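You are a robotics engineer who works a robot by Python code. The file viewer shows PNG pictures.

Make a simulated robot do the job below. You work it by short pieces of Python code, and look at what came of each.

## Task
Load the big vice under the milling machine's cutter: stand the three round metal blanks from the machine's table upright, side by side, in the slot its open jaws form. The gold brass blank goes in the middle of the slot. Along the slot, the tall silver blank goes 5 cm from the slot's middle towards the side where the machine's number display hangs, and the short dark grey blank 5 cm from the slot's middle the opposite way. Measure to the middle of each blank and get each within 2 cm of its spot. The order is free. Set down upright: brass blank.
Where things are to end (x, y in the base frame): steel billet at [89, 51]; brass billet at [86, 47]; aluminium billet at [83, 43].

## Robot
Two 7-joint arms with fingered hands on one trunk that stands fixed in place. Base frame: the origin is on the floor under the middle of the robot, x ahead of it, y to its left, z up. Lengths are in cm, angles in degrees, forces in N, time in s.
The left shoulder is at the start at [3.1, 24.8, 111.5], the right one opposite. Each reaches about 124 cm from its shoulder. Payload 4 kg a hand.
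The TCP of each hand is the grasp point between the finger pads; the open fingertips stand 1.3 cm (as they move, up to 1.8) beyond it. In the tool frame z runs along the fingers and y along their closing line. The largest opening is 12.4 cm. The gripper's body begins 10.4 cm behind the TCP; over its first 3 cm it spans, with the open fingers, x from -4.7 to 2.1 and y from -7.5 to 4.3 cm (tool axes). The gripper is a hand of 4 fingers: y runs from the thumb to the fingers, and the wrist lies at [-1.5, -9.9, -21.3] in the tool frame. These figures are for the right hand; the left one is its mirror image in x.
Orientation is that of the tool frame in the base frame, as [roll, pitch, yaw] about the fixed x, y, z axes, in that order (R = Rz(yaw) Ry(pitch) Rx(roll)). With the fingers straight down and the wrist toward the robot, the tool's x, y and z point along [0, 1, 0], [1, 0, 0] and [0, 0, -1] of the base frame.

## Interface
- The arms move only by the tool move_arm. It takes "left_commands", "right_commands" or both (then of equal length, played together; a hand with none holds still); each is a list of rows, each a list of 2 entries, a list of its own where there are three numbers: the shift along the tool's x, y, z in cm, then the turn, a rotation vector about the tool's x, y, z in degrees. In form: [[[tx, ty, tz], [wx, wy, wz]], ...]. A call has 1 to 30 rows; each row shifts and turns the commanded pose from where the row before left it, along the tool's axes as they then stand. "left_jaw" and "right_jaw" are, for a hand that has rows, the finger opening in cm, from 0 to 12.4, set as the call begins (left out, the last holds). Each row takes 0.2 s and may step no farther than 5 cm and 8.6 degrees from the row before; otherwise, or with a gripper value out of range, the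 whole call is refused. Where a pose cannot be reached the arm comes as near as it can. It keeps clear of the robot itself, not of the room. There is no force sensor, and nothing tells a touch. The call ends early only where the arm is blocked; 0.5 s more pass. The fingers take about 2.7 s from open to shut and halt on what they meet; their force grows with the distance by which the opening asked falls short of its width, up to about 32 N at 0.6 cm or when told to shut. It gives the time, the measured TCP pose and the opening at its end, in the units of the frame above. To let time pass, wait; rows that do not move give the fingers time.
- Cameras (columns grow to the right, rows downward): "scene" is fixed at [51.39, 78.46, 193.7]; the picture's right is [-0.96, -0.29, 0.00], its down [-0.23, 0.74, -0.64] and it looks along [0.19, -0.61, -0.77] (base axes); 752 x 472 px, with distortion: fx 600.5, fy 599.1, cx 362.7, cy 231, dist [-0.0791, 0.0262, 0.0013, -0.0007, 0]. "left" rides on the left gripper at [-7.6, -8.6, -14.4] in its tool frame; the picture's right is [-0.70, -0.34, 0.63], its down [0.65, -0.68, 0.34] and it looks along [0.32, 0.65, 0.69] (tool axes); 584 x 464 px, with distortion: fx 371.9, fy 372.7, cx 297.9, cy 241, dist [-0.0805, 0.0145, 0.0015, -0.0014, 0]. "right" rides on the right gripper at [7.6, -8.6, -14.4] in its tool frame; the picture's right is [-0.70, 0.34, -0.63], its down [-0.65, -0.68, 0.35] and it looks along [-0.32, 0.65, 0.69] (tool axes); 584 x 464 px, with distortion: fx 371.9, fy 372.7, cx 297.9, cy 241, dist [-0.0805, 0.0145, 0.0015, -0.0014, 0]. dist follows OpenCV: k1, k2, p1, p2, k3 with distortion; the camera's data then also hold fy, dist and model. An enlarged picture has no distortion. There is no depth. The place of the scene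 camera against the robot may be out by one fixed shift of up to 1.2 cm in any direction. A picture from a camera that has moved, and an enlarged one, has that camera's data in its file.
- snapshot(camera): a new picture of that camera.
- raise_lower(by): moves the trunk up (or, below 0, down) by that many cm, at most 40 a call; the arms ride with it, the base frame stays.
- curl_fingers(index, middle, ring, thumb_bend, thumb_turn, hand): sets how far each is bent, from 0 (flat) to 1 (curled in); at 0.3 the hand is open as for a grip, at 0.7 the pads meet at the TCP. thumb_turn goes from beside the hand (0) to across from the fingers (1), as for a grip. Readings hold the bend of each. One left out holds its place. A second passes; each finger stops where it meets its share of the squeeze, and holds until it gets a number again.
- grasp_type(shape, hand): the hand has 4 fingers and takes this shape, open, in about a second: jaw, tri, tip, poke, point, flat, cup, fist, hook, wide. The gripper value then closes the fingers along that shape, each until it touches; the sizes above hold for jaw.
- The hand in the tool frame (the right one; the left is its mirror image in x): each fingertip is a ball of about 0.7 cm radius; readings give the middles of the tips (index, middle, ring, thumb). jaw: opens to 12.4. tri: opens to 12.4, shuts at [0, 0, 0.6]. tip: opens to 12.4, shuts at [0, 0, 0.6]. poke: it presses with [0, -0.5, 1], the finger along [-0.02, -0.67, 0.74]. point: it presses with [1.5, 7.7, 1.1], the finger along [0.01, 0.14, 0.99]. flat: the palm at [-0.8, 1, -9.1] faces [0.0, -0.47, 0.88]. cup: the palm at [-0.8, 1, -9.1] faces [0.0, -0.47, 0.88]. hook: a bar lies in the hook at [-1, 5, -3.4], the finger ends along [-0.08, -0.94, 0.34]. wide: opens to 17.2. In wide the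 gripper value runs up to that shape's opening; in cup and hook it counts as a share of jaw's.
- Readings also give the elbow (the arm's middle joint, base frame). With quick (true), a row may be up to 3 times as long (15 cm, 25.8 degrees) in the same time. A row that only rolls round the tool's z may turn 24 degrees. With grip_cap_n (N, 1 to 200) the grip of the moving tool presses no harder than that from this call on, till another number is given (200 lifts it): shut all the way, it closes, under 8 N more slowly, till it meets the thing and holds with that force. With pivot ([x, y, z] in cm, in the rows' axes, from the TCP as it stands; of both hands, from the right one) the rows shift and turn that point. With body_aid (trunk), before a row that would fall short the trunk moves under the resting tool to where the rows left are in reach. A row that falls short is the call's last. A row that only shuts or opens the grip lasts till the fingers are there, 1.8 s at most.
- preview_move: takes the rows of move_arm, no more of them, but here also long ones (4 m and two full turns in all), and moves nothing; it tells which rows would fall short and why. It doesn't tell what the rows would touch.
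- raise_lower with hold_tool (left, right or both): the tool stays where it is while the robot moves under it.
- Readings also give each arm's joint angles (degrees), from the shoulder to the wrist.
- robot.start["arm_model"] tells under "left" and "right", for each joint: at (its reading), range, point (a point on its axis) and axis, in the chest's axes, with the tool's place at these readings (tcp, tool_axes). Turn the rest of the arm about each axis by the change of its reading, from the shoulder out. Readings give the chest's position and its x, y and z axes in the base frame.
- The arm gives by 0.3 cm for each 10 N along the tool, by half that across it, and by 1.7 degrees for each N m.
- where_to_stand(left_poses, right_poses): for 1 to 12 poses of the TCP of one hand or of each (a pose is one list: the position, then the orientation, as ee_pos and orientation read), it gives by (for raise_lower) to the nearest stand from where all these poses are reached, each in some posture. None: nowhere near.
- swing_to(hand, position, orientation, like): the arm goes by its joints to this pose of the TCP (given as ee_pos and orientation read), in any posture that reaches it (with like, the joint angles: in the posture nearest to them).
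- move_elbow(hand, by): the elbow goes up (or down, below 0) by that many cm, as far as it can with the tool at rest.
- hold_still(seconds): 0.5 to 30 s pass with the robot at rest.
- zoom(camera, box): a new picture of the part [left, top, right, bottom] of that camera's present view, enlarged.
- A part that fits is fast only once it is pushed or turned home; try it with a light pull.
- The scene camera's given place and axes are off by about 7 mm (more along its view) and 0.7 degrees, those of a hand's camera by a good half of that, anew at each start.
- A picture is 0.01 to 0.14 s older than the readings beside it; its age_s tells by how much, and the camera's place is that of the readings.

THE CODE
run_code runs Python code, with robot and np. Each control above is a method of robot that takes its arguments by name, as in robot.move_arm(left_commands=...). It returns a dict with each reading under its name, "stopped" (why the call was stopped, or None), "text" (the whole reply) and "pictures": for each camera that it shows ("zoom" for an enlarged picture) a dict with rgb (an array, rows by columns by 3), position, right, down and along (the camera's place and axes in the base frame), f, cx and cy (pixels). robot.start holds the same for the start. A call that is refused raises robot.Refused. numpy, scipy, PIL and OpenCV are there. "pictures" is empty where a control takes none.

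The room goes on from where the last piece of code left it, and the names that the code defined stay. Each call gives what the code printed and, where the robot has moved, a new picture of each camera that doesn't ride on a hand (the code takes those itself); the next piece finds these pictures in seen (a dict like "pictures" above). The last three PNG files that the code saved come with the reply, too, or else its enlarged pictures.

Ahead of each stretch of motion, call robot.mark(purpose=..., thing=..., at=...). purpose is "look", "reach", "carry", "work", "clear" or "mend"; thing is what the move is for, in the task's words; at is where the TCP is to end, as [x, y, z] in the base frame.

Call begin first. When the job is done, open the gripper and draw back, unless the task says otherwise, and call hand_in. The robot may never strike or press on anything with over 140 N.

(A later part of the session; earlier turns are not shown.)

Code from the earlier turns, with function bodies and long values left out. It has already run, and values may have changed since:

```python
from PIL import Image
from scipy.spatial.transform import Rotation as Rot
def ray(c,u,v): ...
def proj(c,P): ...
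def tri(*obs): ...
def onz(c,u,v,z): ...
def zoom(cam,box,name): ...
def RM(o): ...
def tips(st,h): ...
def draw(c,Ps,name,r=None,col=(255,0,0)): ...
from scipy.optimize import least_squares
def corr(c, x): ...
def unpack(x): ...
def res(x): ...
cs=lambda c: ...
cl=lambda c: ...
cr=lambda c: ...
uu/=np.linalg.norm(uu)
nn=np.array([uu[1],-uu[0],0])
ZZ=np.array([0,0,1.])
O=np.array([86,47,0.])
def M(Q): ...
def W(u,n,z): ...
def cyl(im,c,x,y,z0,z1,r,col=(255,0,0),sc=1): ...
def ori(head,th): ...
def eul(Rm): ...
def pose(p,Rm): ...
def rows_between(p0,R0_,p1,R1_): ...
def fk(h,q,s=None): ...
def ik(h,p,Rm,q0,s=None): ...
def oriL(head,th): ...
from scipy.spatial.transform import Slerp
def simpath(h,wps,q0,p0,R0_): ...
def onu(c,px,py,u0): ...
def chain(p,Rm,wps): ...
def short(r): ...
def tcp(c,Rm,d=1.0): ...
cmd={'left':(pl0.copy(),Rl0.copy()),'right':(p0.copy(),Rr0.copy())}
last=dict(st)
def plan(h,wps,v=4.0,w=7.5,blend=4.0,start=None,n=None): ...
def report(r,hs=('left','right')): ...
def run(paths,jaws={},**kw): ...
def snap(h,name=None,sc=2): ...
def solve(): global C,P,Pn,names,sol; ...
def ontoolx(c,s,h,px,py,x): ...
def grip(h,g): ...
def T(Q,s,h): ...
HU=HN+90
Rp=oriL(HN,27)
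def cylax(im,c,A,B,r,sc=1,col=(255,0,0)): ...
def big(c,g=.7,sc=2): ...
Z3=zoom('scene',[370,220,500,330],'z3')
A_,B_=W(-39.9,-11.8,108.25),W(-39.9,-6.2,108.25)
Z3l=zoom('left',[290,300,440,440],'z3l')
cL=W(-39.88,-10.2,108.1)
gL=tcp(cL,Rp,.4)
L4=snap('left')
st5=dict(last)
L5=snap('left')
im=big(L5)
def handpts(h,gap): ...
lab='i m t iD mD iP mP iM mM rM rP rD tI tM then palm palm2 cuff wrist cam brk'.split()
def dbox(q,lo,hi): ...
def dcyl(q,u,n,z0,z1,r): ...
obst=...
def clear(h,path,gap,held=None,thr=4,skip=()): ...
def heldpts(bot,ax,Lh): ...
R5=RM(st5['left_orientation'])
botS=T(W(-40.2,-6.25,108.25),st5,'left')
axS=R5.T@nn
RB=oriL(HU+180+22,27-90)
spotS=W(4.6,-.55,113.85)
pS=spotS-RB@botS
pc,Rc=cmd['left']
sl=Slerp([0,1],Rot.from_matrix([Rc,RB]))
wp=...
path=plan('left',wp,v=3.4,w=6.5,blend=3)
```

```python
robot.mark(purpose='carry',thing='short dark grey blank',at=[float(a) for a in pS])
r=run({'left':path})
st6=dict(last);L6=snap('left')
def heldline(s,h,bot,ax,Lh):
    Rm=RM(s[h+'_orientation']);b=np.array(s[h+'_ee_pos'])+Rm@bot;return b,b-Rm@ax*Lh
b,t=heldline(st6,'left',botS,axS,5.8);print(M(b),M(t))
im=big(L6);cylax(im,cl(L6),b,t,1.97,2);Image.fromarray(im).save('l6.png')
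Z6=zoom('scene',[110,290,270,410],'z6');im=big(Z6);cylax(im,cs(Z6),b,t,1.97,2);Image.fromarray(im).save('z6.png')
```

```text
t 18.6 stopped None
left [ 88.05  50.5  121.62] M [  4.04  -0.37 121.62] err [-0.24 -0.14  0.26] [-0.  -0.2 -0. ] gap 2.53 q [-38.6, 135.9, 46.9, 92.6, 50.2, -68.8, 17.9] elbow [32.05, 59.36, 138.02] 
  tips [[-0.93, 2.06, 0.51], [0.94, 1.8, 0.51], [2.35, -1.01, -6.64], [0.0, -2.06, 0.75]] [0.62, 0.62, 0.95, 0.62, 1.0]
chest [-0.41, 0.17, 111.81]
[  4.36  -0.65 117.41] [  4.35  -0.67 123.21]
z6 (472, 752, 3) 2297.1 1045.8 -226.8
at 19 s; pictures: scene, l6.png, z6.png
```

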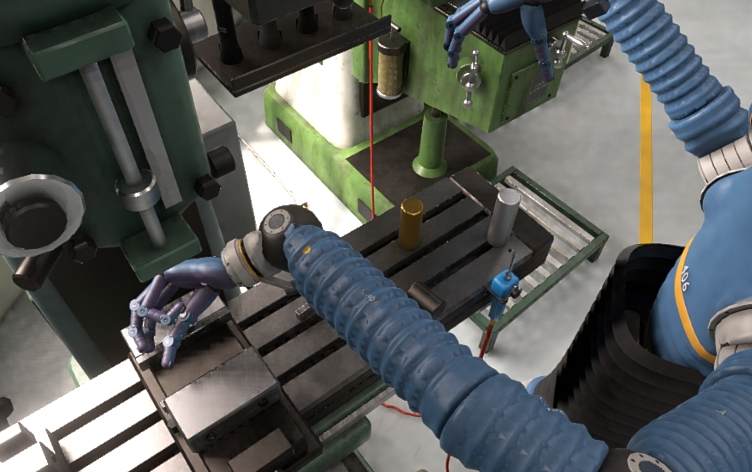

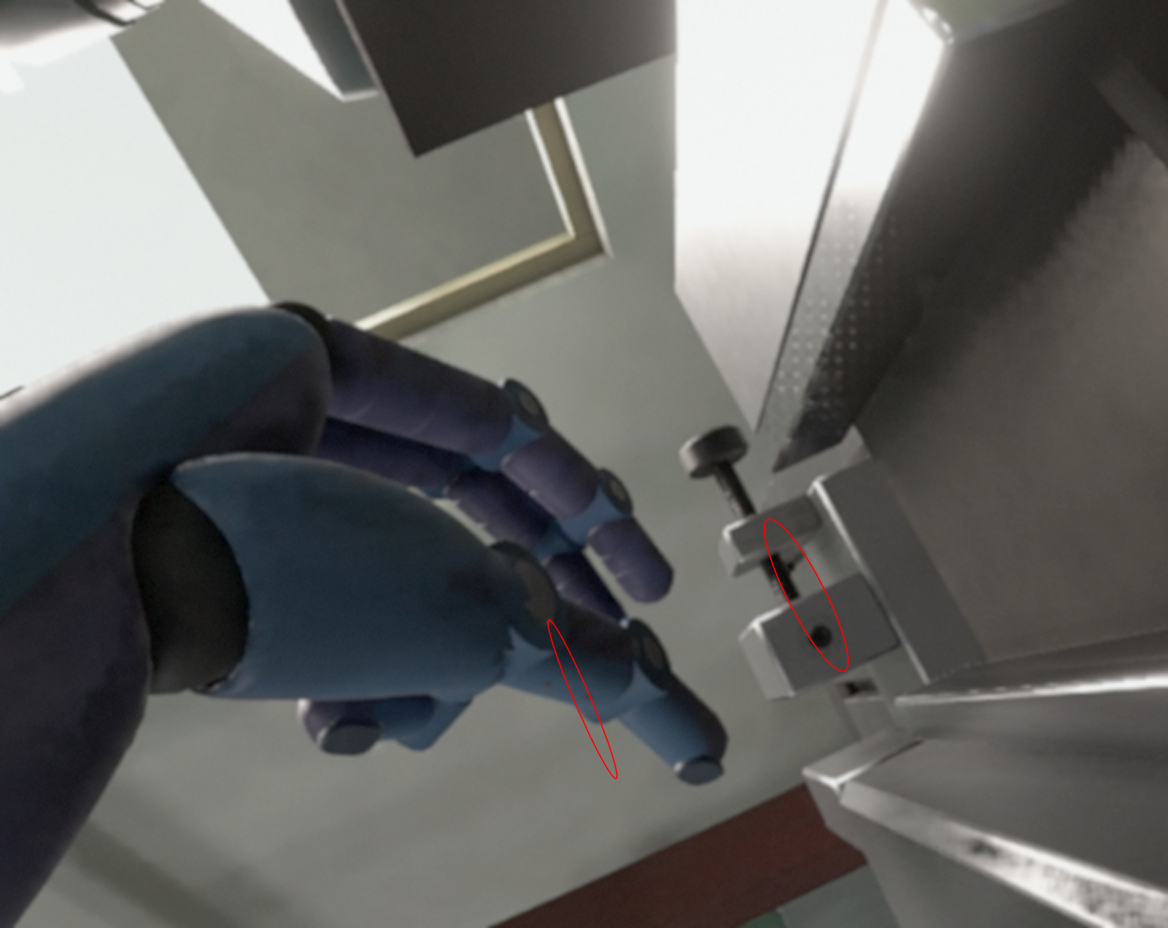

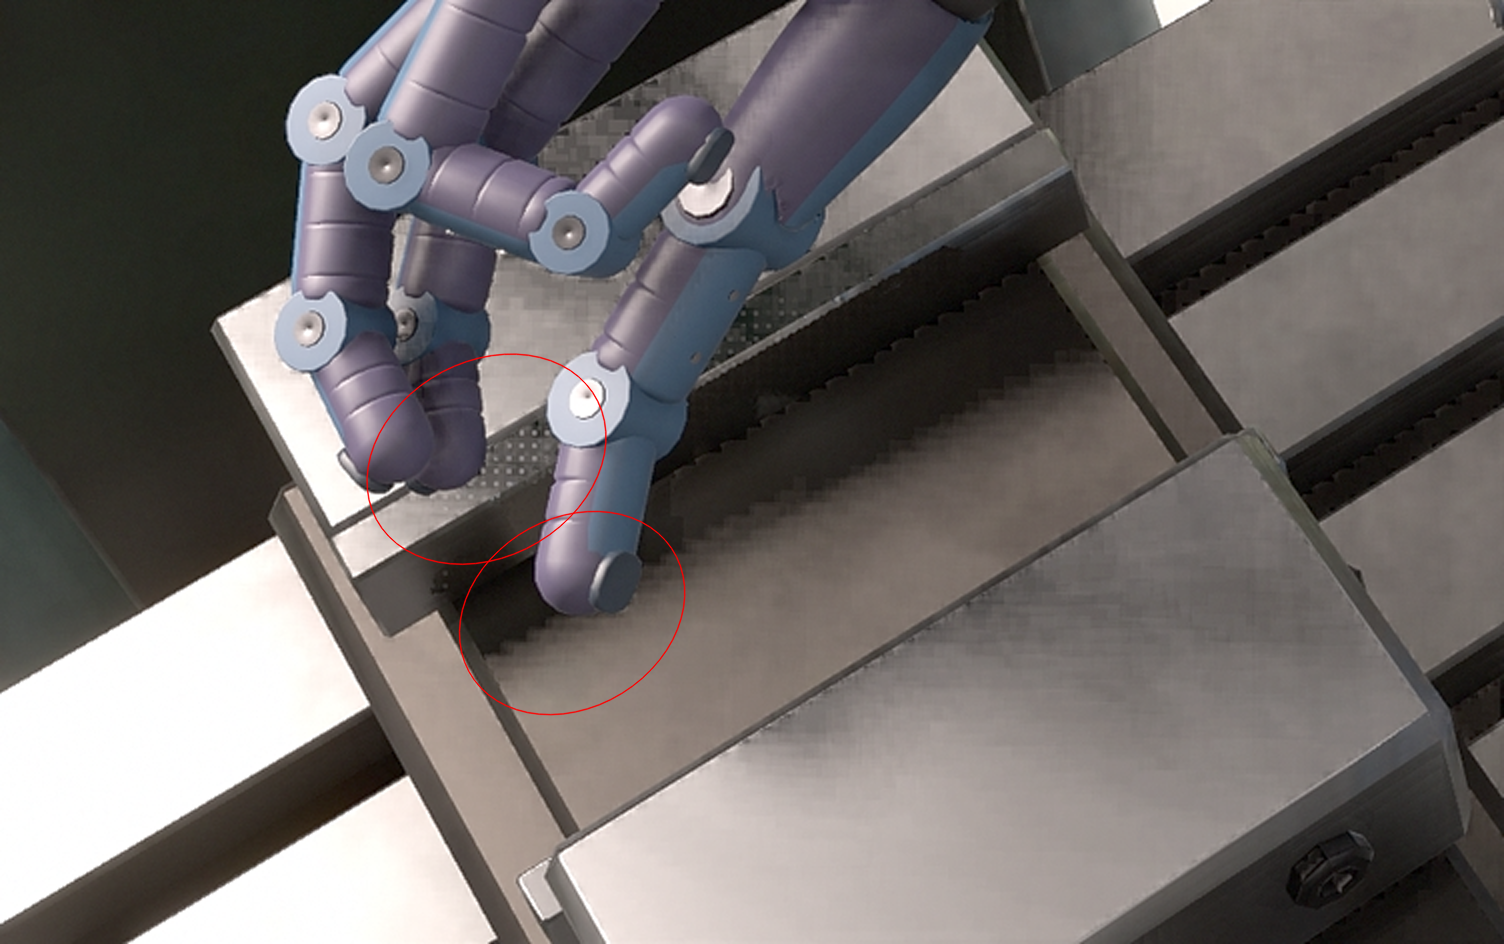

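```python
Z7=zoom('scene',[380,255,480,335],'z7');Image.fromarray(big(Z7)).save('z7.png')
Z7r=zoom('right',[0,170,75,300],'z7r')
def T6(c,px,py,x): return ontoolx(c,st6,'left',px/2,py/2,x).round(2)
for nm,a,b,x in (('m_pip',325,120,2.0),('m_dip',310,328,1.85),('m_tip',390,440,.94),('r_pip',387,165,3.9),('r_dip',568,232,3.5),('r_tip',680,138,2.35),('t_mcp',705,192,1.1),('t_ip',586,398,.9),('t_tip',580,572,0)): print(nm,T6(cs(Z6),a,b,x))
print('t_ip',T(tri((cs(Z6),586/2,398/2),(cl(L6),650/2,655/2))[0],st6,'left'))
```

```text
z7 (472, 752, 3) 3509.6 -19.2 -140.5
z7r (462, 584, 3) 1258.8 1126.4 254.0
m_pip [ 2.    5.59 -3.83]
m_dip [ 1.85  3.9  -0.7 ]
m_tip [0.94 2.01 0.38]
r_pip [ 3.9   2.82 -4.05]
r_dip [ 3.5  -0.58 -4.55]
r_tip [ 2.35 -0.89 -6.62]
t_mcp [ 1.1  -1.1  -5.88]
t_ip [ 0.9 -0.9 -1.9]
t_tip [ 0.   -1.92  0.79]
t_ip [-0.68 -0.45 -1.33]
at 19 s; pictures: z7.png, z7r.png
```

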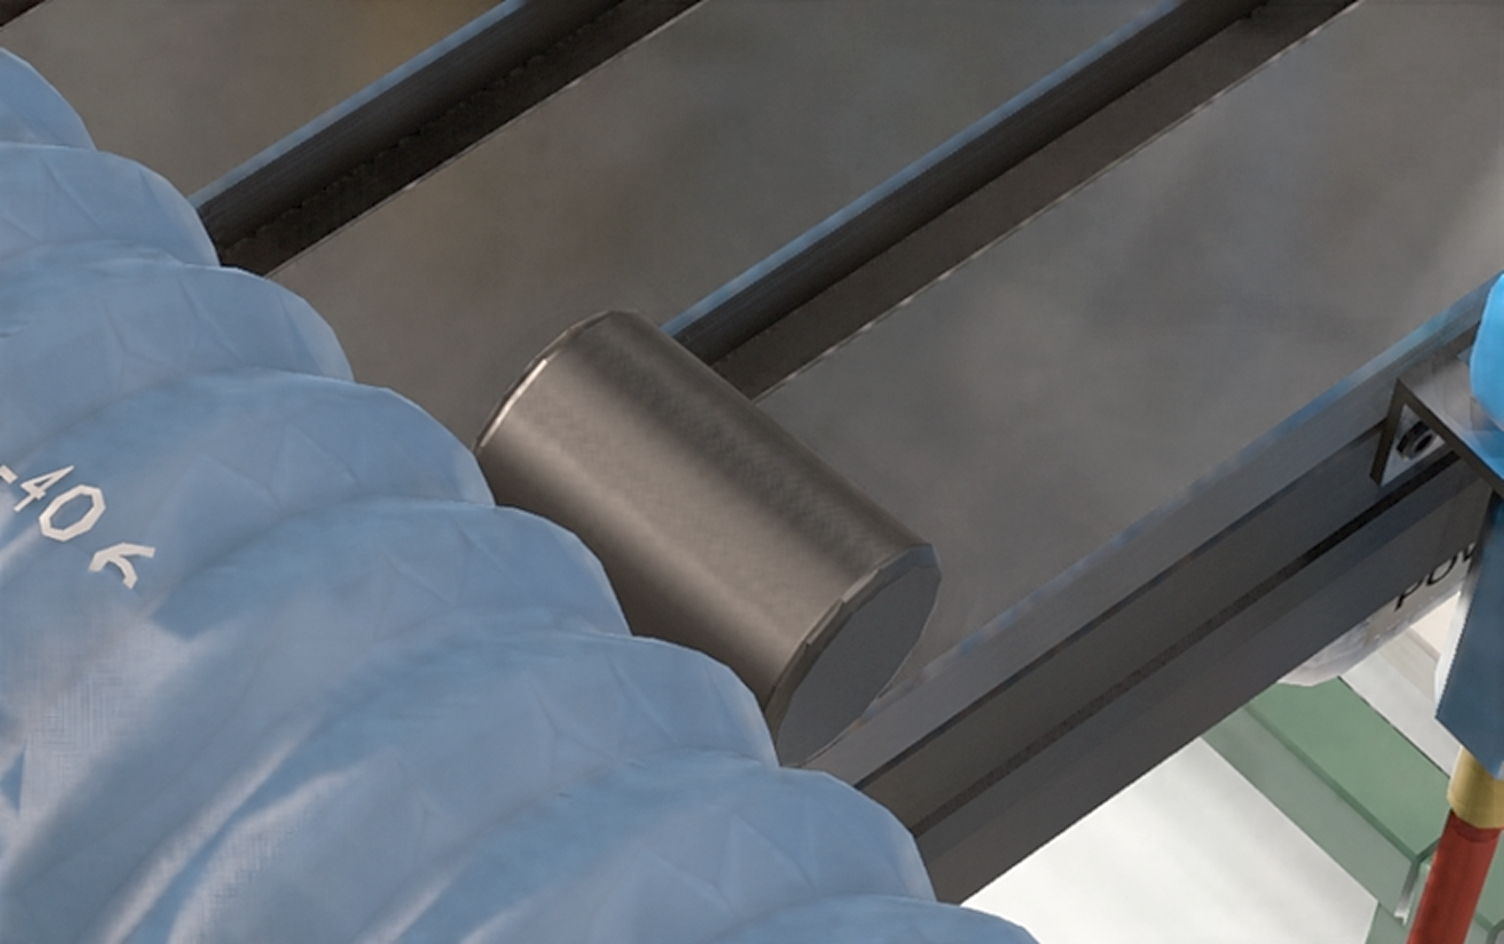

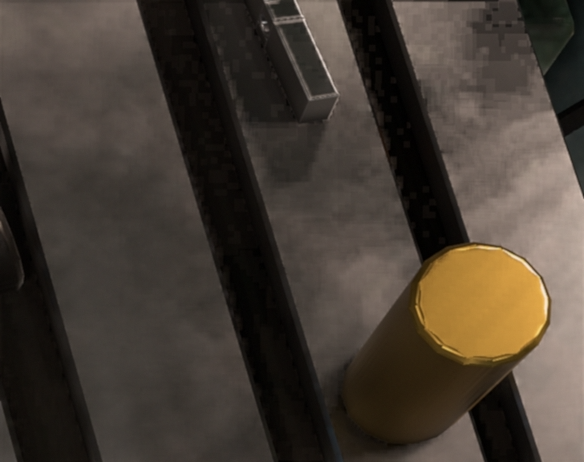

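```python
bias=W(-39.9,-11.97,108.25)-onz(cs(Z3),882/2,668/2,108.25);print('bias',bias)
A7=onz(cs(Z7),860/2,662/2,108.25)+bias;B7=onz(cs(Z7),550/2,392/2,108.25)+bias
print(M(A7),M(B7),np.linalg.norm(A7-B7))
print('upper silhouette',M(onz(cs(Z7),660/2,330/2,108.25)),M(onz(cs(Z7),920/2,543/2,108.25)))
print('table edge',M(onz(cs(Z7),930/2,660/2,106.3)),M(onz(cs(Z7),1400/2,355/2,106.3)),'slot',M(onz(cs(Z7),1000/2,235/2,106.3)),M(onz(cs(Z7),1000/2,130/2,106.3)))
d7=(B7-A7)/np.linalg.norm(B7-A7);H7=np.degrees(np.arctan2(d7[1],d7[0]));print(H7)
Rp=oriL(H7,10);c7=A7+1.8*d7
pc,Rc=cmd['left'];sl=Slerp([0,1],Rot.from_matrix([Rc,Rp]))
wp=[(pc+2.5*ZZ-9*uu,Rc),(W(-17,-3,124),sl(.3).as_matrix()),(c7+11*ZZ+4*uu,sl(.9).as_matrix()),(c7+6.5*ZZ,Rp)]
path=plan('left',wp,v=4,w=7.8,blend=3);clear('left',path,9)
print(short(robot.preview_move(left_commands=chain(pc,Rc,path+[(c7-.4*ZZ,Rp)]))));simpath('left',wp+[(c7-.4*ZZ,Rp)],last['left_joint angles'],pc,Rc);
```

```text
bias [ 0.01 -0.26  0.  ]
[-36.68 -12.76 108.25] [-36.14  -6.65 108.25] 6.136464780311217
upper silhouette [-37.92  -6.95 108.25] [-38.48 -11.97 108.25]
table edge [-38.26 -12.74 106.3 ] [-47.41 -13.05 106.3 ] slot [-44.14  -7.84 106.3 ] [-45.46  -6.4  106.3 ]
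-30.451342875750143
19 rows {'fixed': (3.8, 'i', 0), 'mjaw': (1.9, 't', 0)}
ok
[ 83.1  43.3 123.9] q [-36. 138.  48. 100.  53. -76.  21.] err 0.0 elbow [ 32.  57. 140.] wrist [ 69.  28. 135.] [-25.  -3. 135.]
[ 73.7  34.9 124. ] q [-34. 139.  56. 106.  64. -93.  50.] err 0.0 elbow [ 31.  56. 142.] wrist [ 63.  20. 139.] [-35.  -3. 139.]
[ 58.2  26.9 119.2] q [ -33.  131.   66.  123.   88. -104.  116.] err 0.0 elbow [ 27.  62. 139.] wrist [ 49.  19. 140.] [-44. -14. 140.]
[ 55.9  23.7 114.8] q [ -35.  131.   66.  129.   90. -102.  132.] err 0.0 elbow [ 28.  62. 138.] wrist [ 46.  18. 135.] [-47. -15. 135.]
[ 55.9  23.7 107.8] q [-39. 130.  63. 132.  84. -99. 137.] err 0.0 elbow [ 30.  62. 136.] wrist [ 46.  18. 129.] [-47. -15. 129.]
at 19 s; pictures: scene
```

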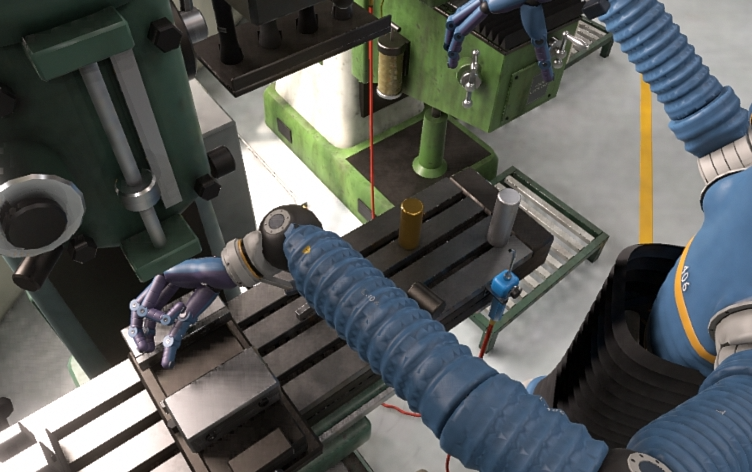

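```python
robot.mark(purpose='mend',thing='short dark grey blank',at=[float(a) for a in c7])
r=run({'left':path},{'left':9.0})
st8=dict(last);L8=snap('left')
B7=A7+5.8*d7
Z8=zoom('left',[270,270,460,440],'z8');im=big(Z8);cylax(im,cl(Z8),A7,B7,1.97,2);Image.fromarray(im).save('z8.png')
Z8s=zoom('scene',[380,255,480,335],'z8s');im=big(Z8s);cylax(im,cs(Z8s),A7,B7,1.97,2);Image.fromarray(im).save('z8s.png')
```

```text
t 22.8 stopped None
left [ 55.7   23.56 114.94] M [-36.68 -11.04 114.94] err [-0.15 -0.09  0.19] [0.2 0.2 0.1] gap 8.97 q [-31.2, 131.7, 63.8, 129.0, 91.7, -100.5, 132.1] elbow [27.09, 61.37, 139.95] 
  tips [[-0.86, 5.17, 0.48], [0.87, 5.21, 0.49], [2.35, -1.01, -6.64], [0.06, -5.41, 0.66]] [0.41, 0.41, 0.95, 0.41, 0.99]
chest [-0.38, 0.17, 111.58]
z8 (462, 584, 3) 971.3 108.8 -75.8
z8s (472, 752, 3) 3509.6 -19.2 -140.5
at 23 s; pictures: scene, z8.png, z8s.png
```

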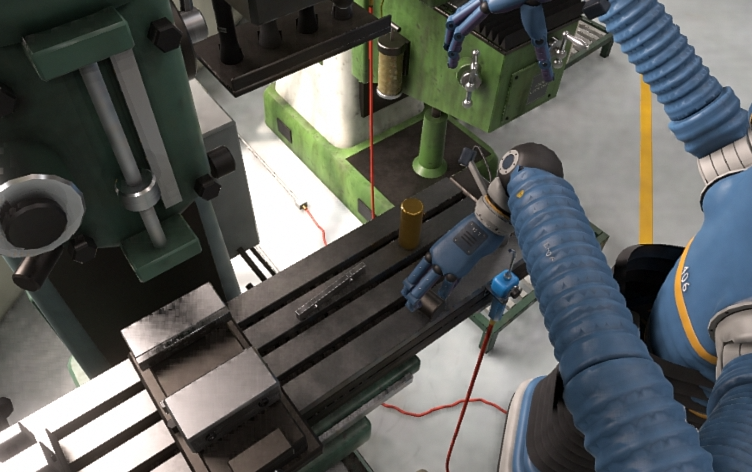

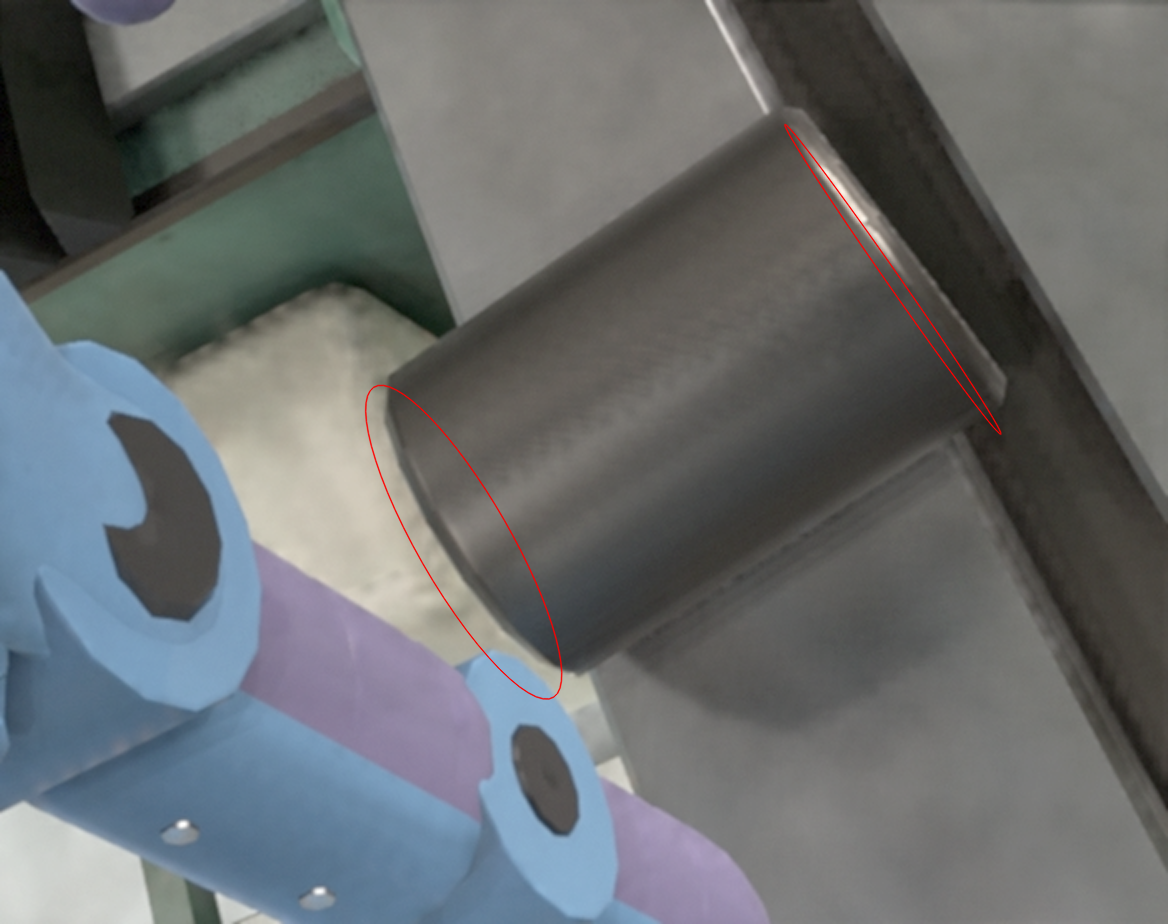

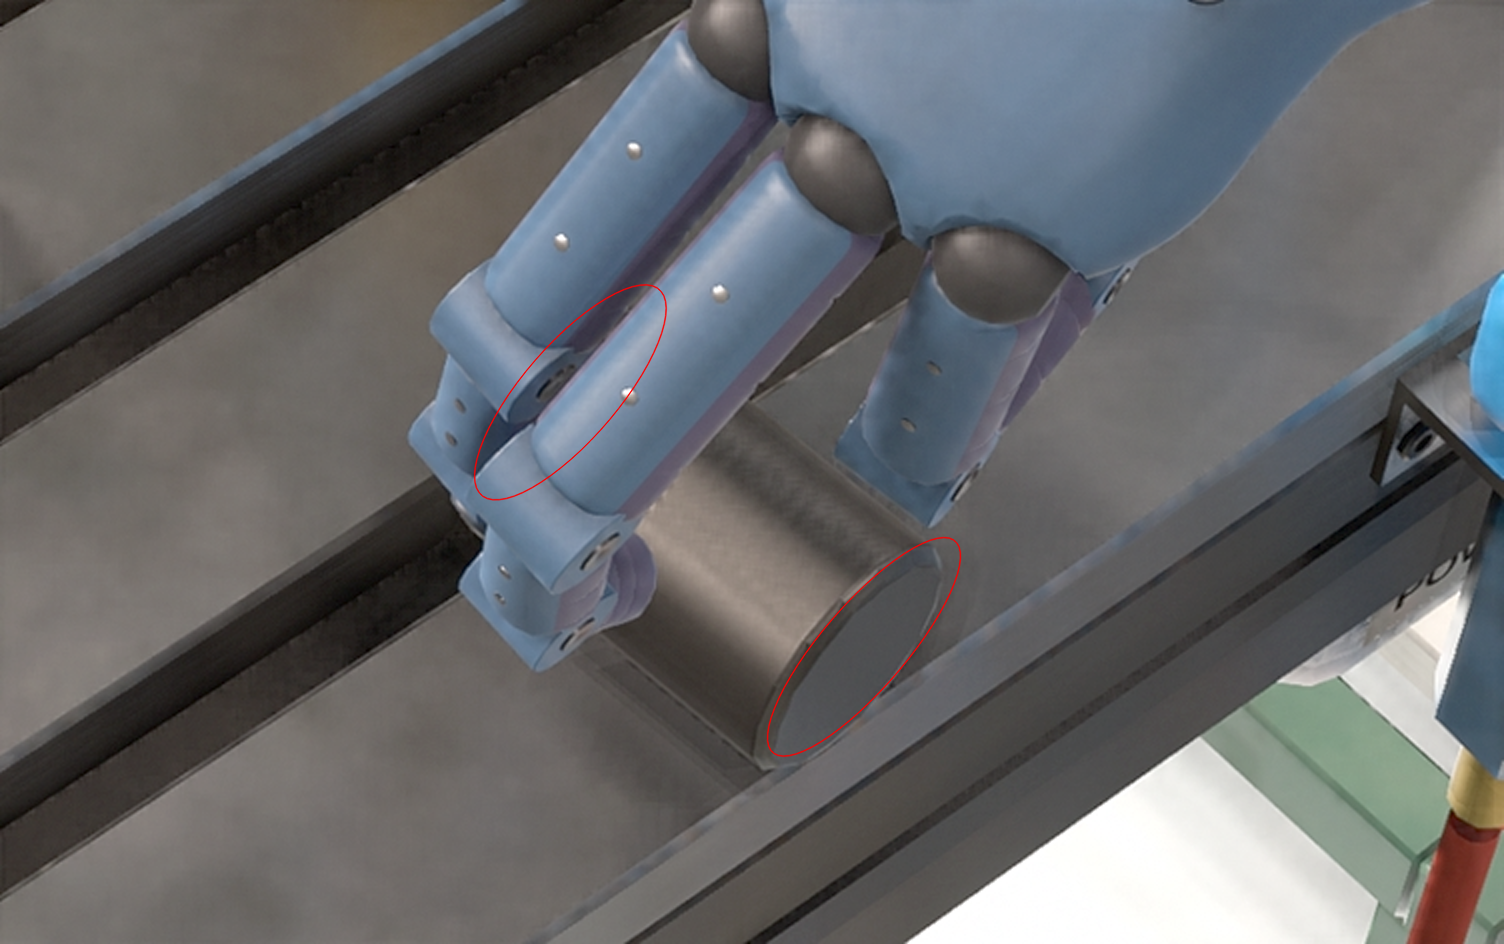

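```python
def linedist(c,px,py,A,d):
    o,r=ray(c,px,py);n_=np.cross(r,d);n_/=np.linalg.norm(n_);return abs((A-o)@n_)
def rimdist(c,px,py,Q,d,rad):
    e=np.cross(d,[.3,.1,1]);e/=np.linalg.norm(e);f=np.cross(d,e);a=np.linspace(0,2*np.pi,720)[:,None]
    o,r=ray(c,px,py);X=Q+rad*(np.cos(a)*e+np.sin(a)*f)-o;return np.linalg.norm(np.cross(X,r),axis=1).min()
sil=[(cl(Z8),a/2-.25,b/2-.25) for a,b in ((400,373),(760,121),(600,659),(940,446))]
sil2=[(cs(Z8s),a/2-.25,b/2-.25) for a,b in ((660,330),(915,540),(640,655),(750,752))]
for use2 in (0,1):
    def f(x):
        A=np.array([x[0],x[1],x[4]]);d=np.array([np.cos(x[2]),np.sin(x[2]),0])
        r_=[linedist(*s_,A,d)-x[3] for s_ in sil+(sil2 if use2 else [])]
        r_+=[(x[4]-106.3-x[3])*(.1 if use2 else 1)]
        r_+=[rimdist(cl(Z8),a/2,b/2,A,d,x[3]-.17) for a,b in ((425,515),(490,612))]
        r_+=[rimdist(cl(Z8),a/2,b/2,A+x[5]*d,d,x[3]-.17) for a,b in ((868,208),(950,302))]
        return r_
    s_=least_squares(f,[*(A7+.2*d7)[:2],np.radians(H7),1.95,108.25,5.8],diff_step=1e-4);x=s_.x
    print(M([x[0],x[1],x[4]]),np.degrees(x[2]),x[3],x[5],s_.fun)
    if not use2: xL=x
# table height from slot edges seen in several left views
print([M(onz(cl(Z8),a/2,b/2,106.3)) for a,b in ((708,0),(965,470),(875,0),(1168,510),(345,0),(455,320))])
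print([M(onz(cl(Z3l),a/2,b/2,106.3)) for a,b in ((450,0),(930,920),(625,0),(1150,920))])
```

```text
[-36.64 -12.55 108.24] -28.448025874547508 1.9372714250284753 5.8865439378593285 [-0.02  0.02 -0.02  0.02  0.    0.    0.    0.03  0.03]
[-36.53 -12.64 107.99] -28.697704304543482 1.9294648577481779 5.959342277005388 [-0.    0.06  0.02  0.04 -0.01 -0.06 -0.05  0.   -0.02  0.01  0.    0.03  0.03]
[array([-30.91,  -7.48, 106.3 ]), array([-37.84,  -7.45, 106.3 ]), array([-32.1 ,  -5.59, 106.3 ]), array([-39.09,  -5.74, 106.3 ]), array([-27.86, -12.31, 106.3 ]), array([-33.32, -12.49, 106.3 ])]
[array([-33.91,  -7.61, 106.3 ]), array([-44.71,  -7.68, 106.3 ]), array([-34.88,  -5.75, 106.3 ]), array([-45.44,  -5.9 , 106.3 ])]
at 23 s; pictures: none, as the robot has not moved
```

```python
H8=-28.6;d8=np.array([np.cos(np.radians(H8)),np.sin(np.radians(H8)),0]);A8=W(-36.58,-12.6,108.05)
Rp=oriL(H8,10)@Rot.from_euler('x',-1.5,degrees=True).as_matrix()
print('finger side lower?',Rp[2,1])
if Rp[2,1]>0: Rp=oriL(H8,10)@Rot.from_euler('x',1.5,degrees=True).as_matrix()
g8=A8+1.75*d8+.15*Rp[:,1]+np.array([.1,.05,0]);g8[2]=107.4
robot.mark(purpose='mend',thing='short dark grey blank',at=[float(a) for a in g8])
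r=run({'left':plan('left',[(g8+3*ZZ,Rp),(g8,Rp)],v=1.3,w=4,blend=1)})
st9=dict(last);print([M(t) for t in tips(last,'left')],T(A8,st9,'left'),T(A8+5.9*d8,st9,'left'))
L9=snap('left');im=big(L9);cylax(im,cl(L9),A8,A8+5.93*d8,1.94,2);Image.fromarray(im).save('l9.png')
Z9s=zoom('scene',[380,255,480,335],'z9s');Image.fromarray(big(Z9s)).save('z9s.png')
```

```text
finger side lower? 0.02577926164379328
t 25.0 stopped None
left [ 56.02  23.84 107.69] M [-36.27 -10.94 107.69] err [-0.18 -0.06  0.29] [ 0.2 -0.1 -0.1] gap 8.97 q [-36.3, 130.9, 60.7, 132.4, 86.6, -97.4, 138.2] elbow [28.78, 61.93, 137.11] 
  tips [[-0.86, 5.17, 0.48], [0.87, 5.21, 0.49], [2.35, -1.01, -6.64], [0.06, -5.41, 0.66]] [0.41, 0.41, 0.95, 0.41, 0.99]
chest [-0.38, 0.16, 111.63]
[array([-31.04, -10.61, 107.25]), array([-31.2 , -12.3 , 106.94]), array([-37.54, -14.28, 113.84]), array([-41.65, -10.26, 107.15])] [ 1.6  -0.13 -0.64] [-4.21 -0.09  0.38]
z9s (472, 752, 3) 3509.6 -19.2 -140.5
at 25 s; pictures: scene, l9.png, z9s.png
```

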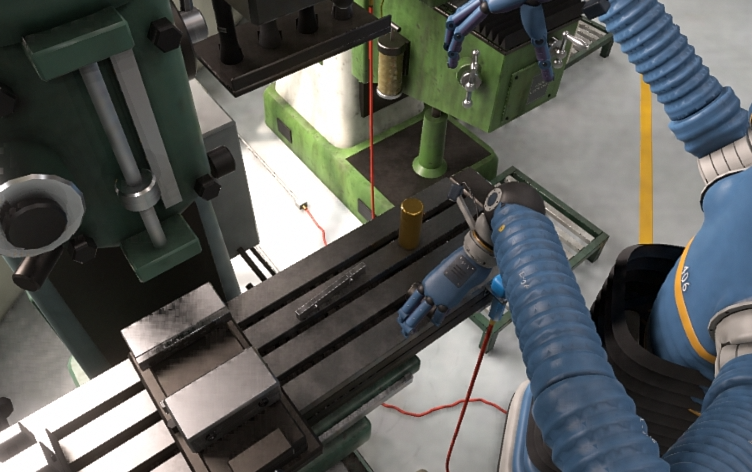

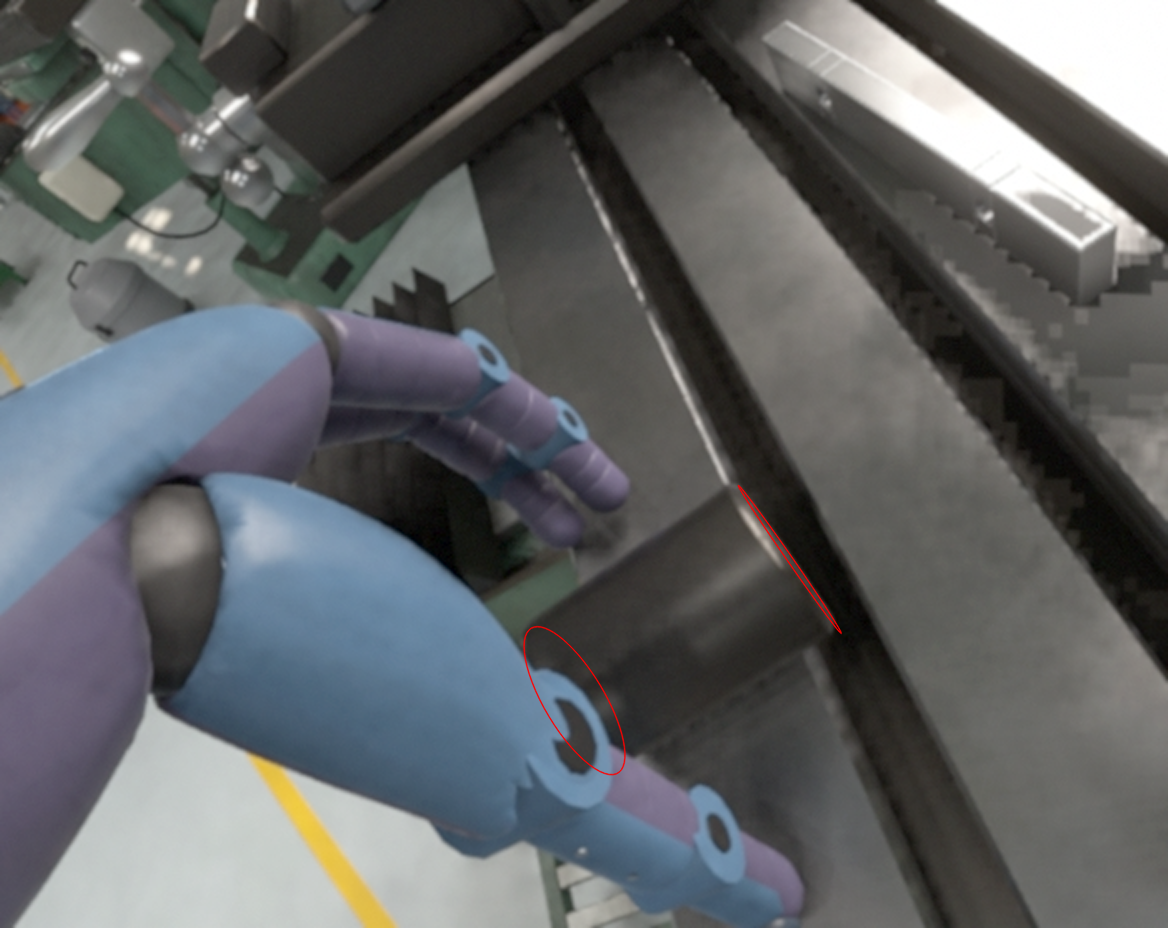

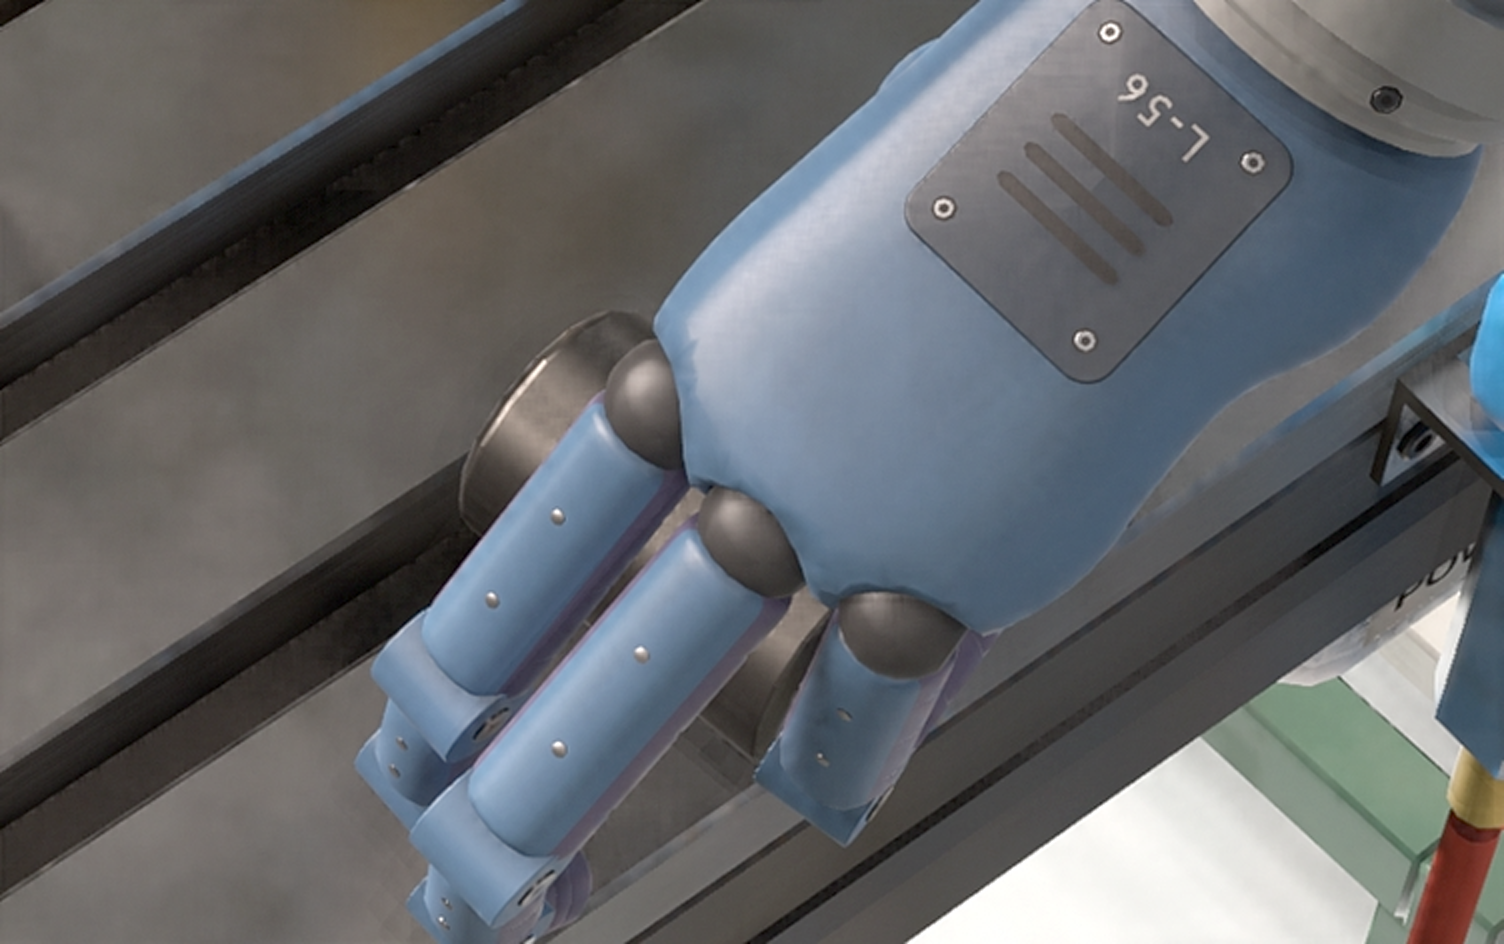

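```python
g9=g8-.22*ZZ+.25*d8
r=run({'left':[(g9,Rp),(g9,Rp)]},{'left':0.0})
st10=dict(last);print([M(t) for t in tips(last,'left')],T(A8,st10,'left'),T(A8+5.9*d8,st10,'left'))
L10=snap('left');im=big(L10);cylax(im,cl(L10),A8,A8+5.93*d8,1.94,2);Image.fromarray(im).save('l10.png')
```

```text
t 25.9 stopped None
left [ 56.27  23.79 107.51] M [-36.17 -10.71 107.51] err [-0.15  0.01  0.33] [ 0.5 -0.3  0. ] gap 7.27 q [-36.5, 131.4, 60.5, 132.1, 86.4, -97.3, 138.3] elbow [29.19, 61.75, 137.29] 
  tips [[-0.94, 4.03, 0.51], [0.83, 4.35, 0.39], [2.35, -1.01, -6.64], [-0.03, -4.48, 0.51]] [0.48, 0.46, 0.95, 0.46, 0.99]
chest [-0.39, 0.18, 111.63]
[array([-32.05, -10.17, 107.11]), array([-31.94, -11.96, 106.91]), array([-37.48, -14.05, 113.66]), array([-40.61, -10.07, 107.08])] [ 1.81 -0.2  -0.86] [-4.01 -0.17  0.16]
at 26 s; pictures: scene, l10.png
```

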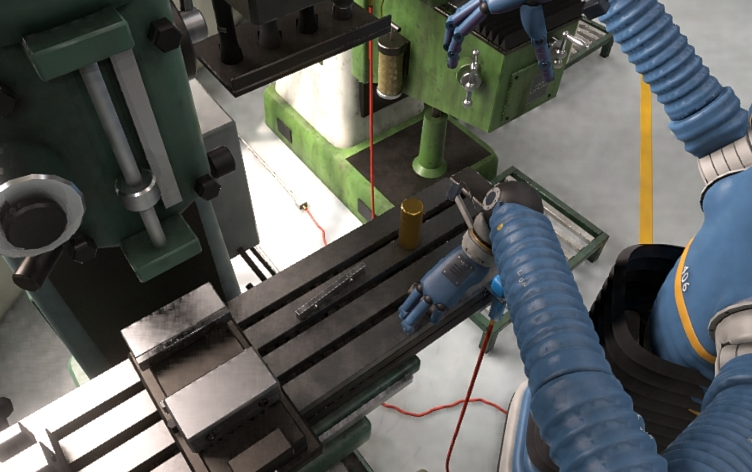

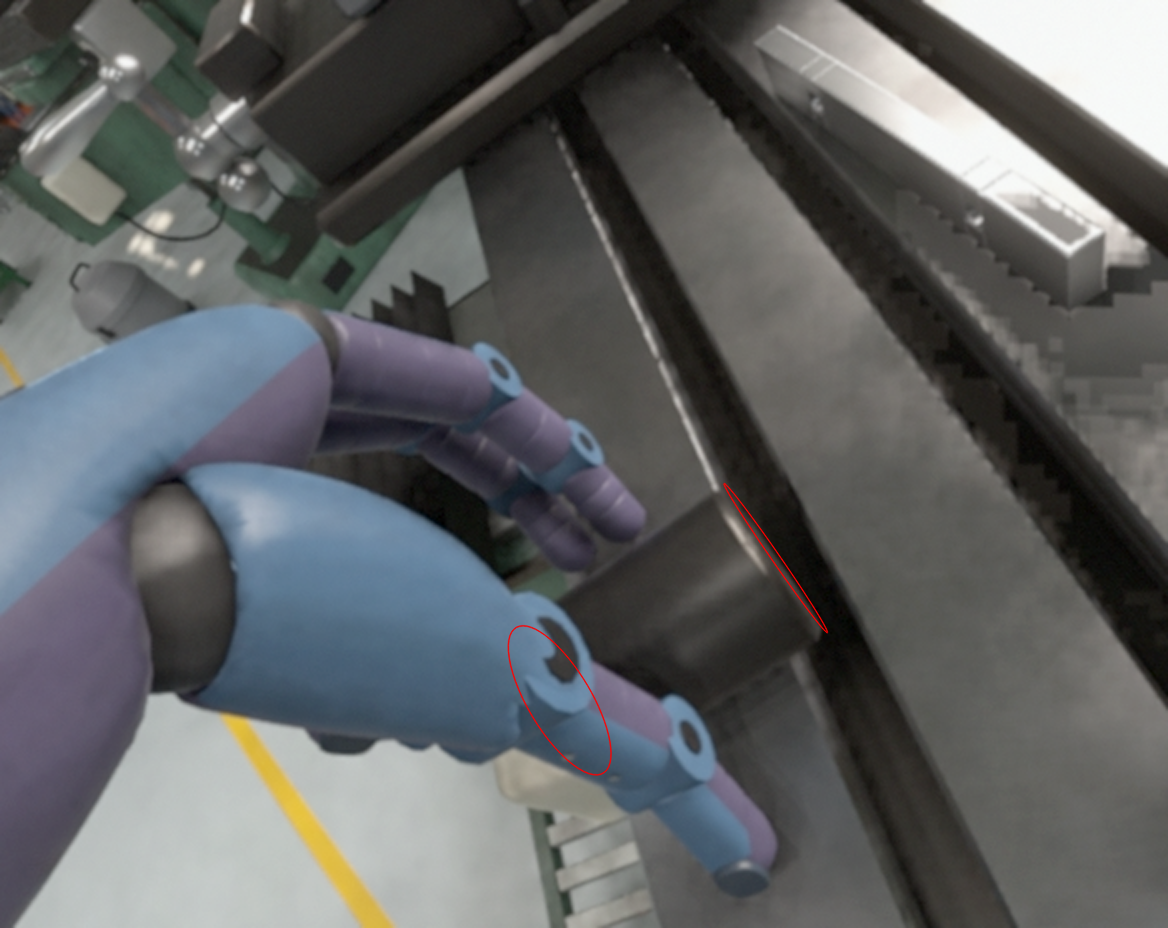

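```python
s=robot.snapshot(camera='left');print(s['text'][:900])
L10=s['pictures']['left'];im=big(L10);cylax(im,cl(L10),A8,A8+5.93*d8,1.94,2);Image.fromarray(im).save('l10.png')
```

```text
taken
at 27 s; pictures: l10.png
```

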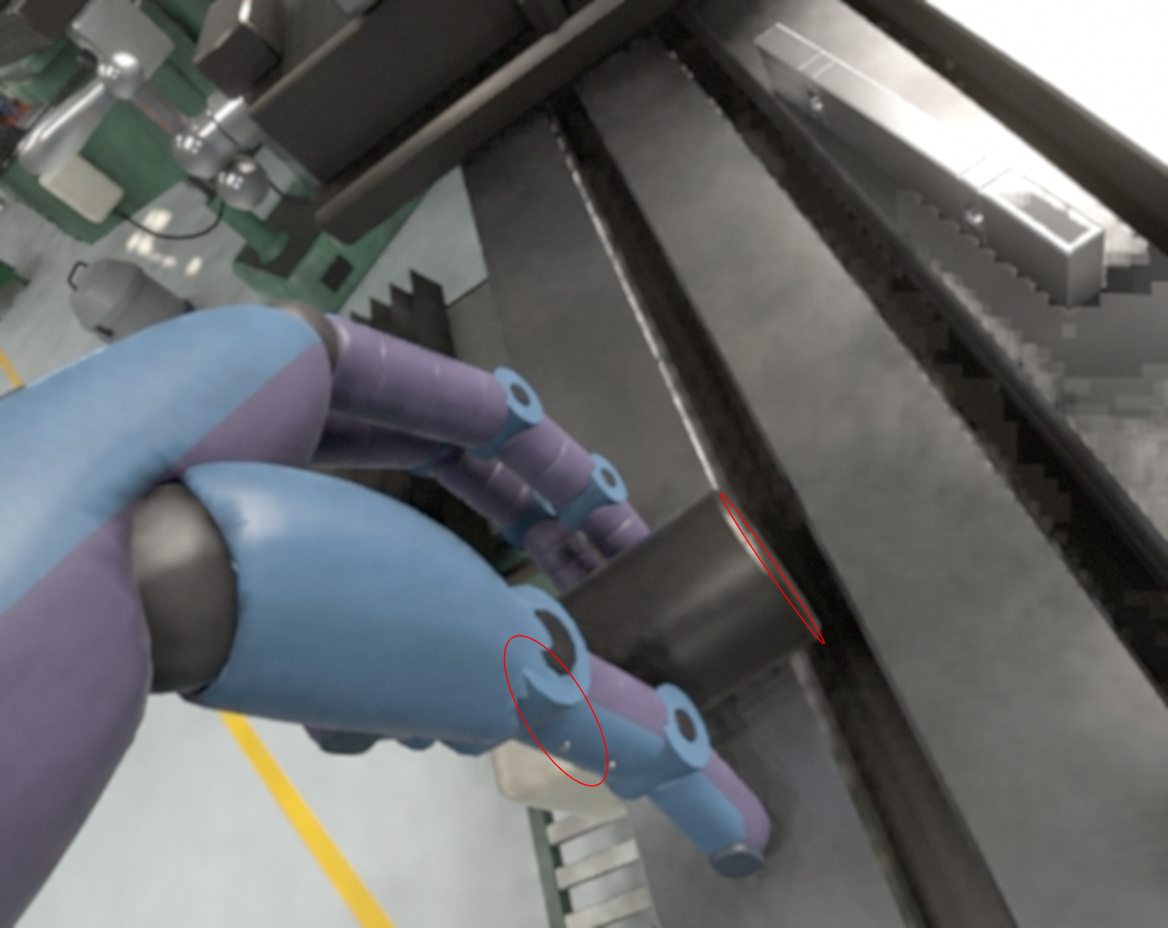

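```python
r=robot.hold_still(seconds=.5);report(r,('left',))
st10=dict(last);print([M(t) for t in tips(last,'left')],T(A8,st10,'left'),T(A8+5.9*d8,st10,'left'))
L10=snap('left');im=big(L10);cylax(im,cl(L10),A8,A8+5.93*d8,1.94,2);Image.fromarray(im).save('l10.png')
Z10=zoom('right',[0,170,75,300],'z10')
```

```text
t 27.4 stopped None
left [ 56.25  23.76 107.46] M [-36.2  -10.71 107.46] err [-0.17 -0.02  0.28] [ 0.4 -0.1 -0. ] gap 4.96 q [-36.6, 131.3, 60.6, 132.1, 86.5, -97.2, 138.3] elbow [28.89, 61.82, 137.41] 
  tips [[-0.94, 2.51, 0.44], [0.91, 2.31, 0.41], [2.35, -1.01, -6.64], [0.05, -4.06, 0.6]] [0.58, 0.6, 0.95, 0.49, 1.0]
chest [-0.38, 0.17, 111.62]
[array([-33.6 , -10.  , 107.14]), array([-34.01, -11.79, 106.86]), array([-37.49, -14.04, 113.61]), array([-40.24, -10.18, 106.94])] [ 1.8  -0.17 -0.91] [-4.02 -0.14  0.1 ]
z10 (462, 584, 3) 1258.8 1126.4 254.0
at 27 s; pictures: scene, l10.png, z10.png
```

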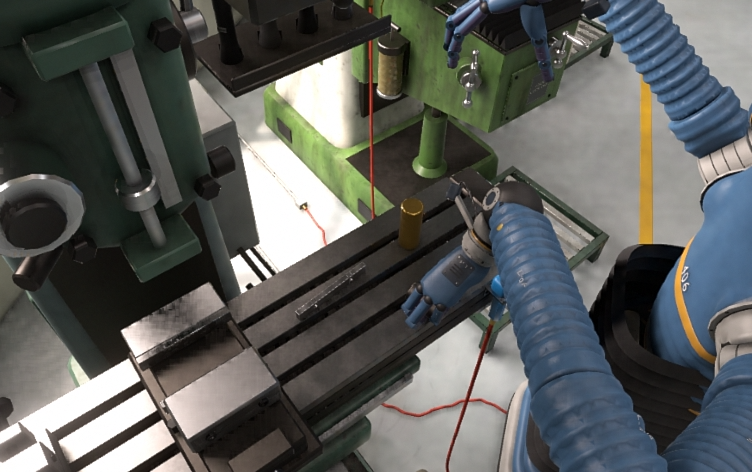

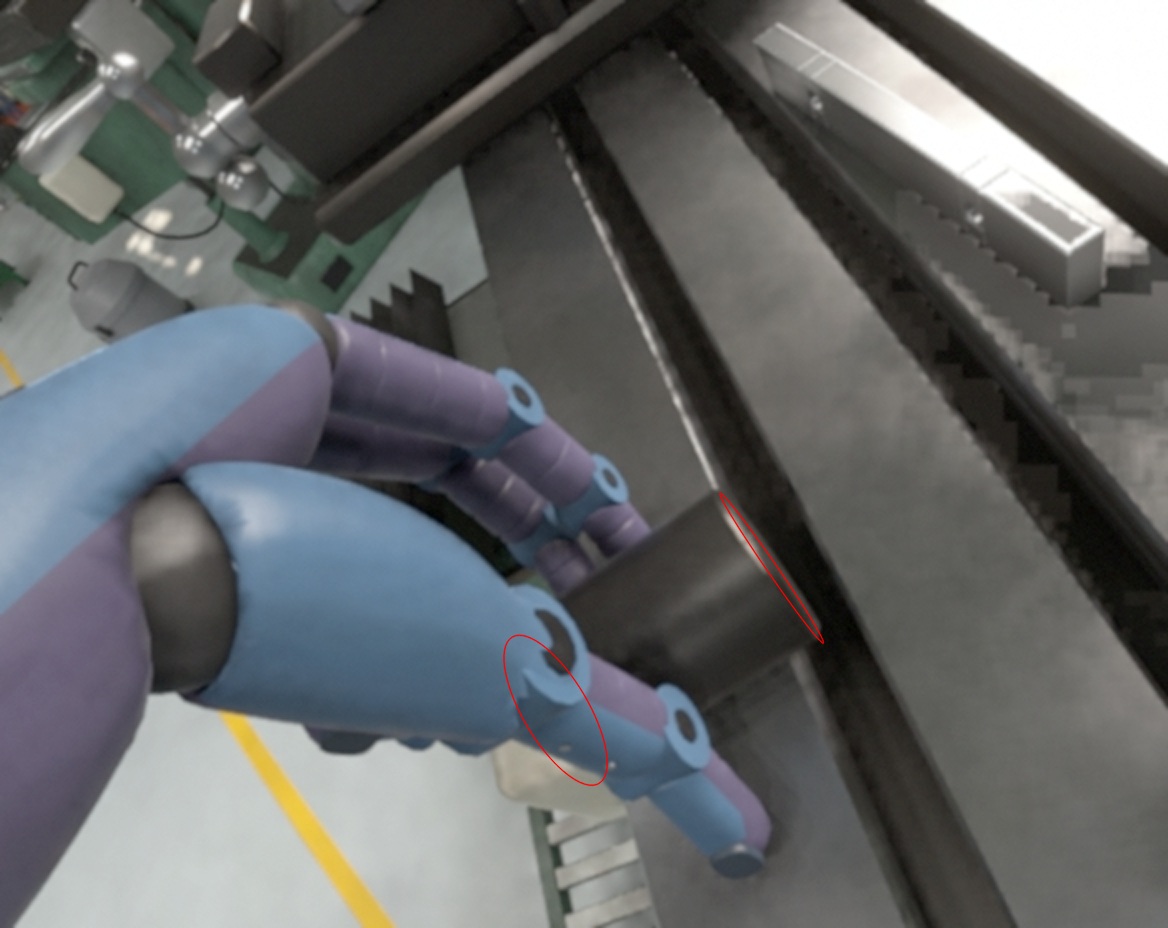

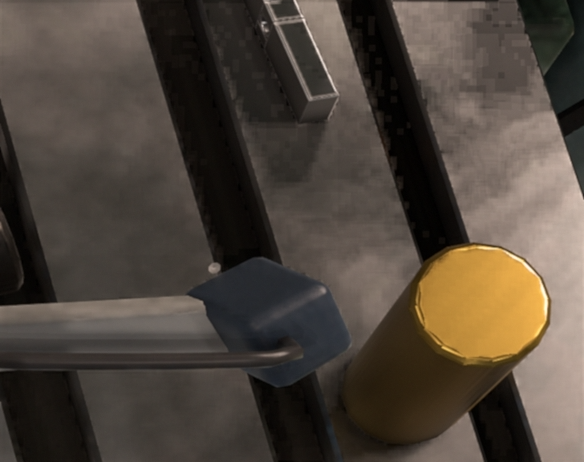

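```python
r=robot.hold_still(seconds=.8);report(r,('left',))
st10=dict(last);print([M(t) for t in tips(last,'left')])
L10=snap('left');im=big(L10);cylax(im,cl(L10),A8,A8+5.93*d8,1.94,2);Image.fromarray(im).save('l10.png')
```

```text
t 28.2 stopped None
left [ 56.21  23.66 107.49] M [-36.31 -10.68 107.49] err [-0.21 -0.12  0.31] [ 0.3 -0.2  0.1] gap 4.21 q [-36.5, 131.3, 60.6, 132.1, 86.6, -97.2, 138.3] elbow [28.89, 61.82, 137.41] 
  tips [[-0.91, 2.4, 0.47], [0.93, 2.24, 0.47], [2.4, -0.83, -7.39], [0.03, -2.97, 0.91]] [0.59, 0.6, 0.99, 0.52, 1.0]
chest [-0.4, 0.14, 111.63]
[array([-33.81,  -9.99, 107.14]), array([-34.19, -11.77, 106.82]), array([-37.43, -14.22, 114.37]), array([-39.26, -10.2 , 106.64])]
at 28 s; pictures: scene, l10.png
```

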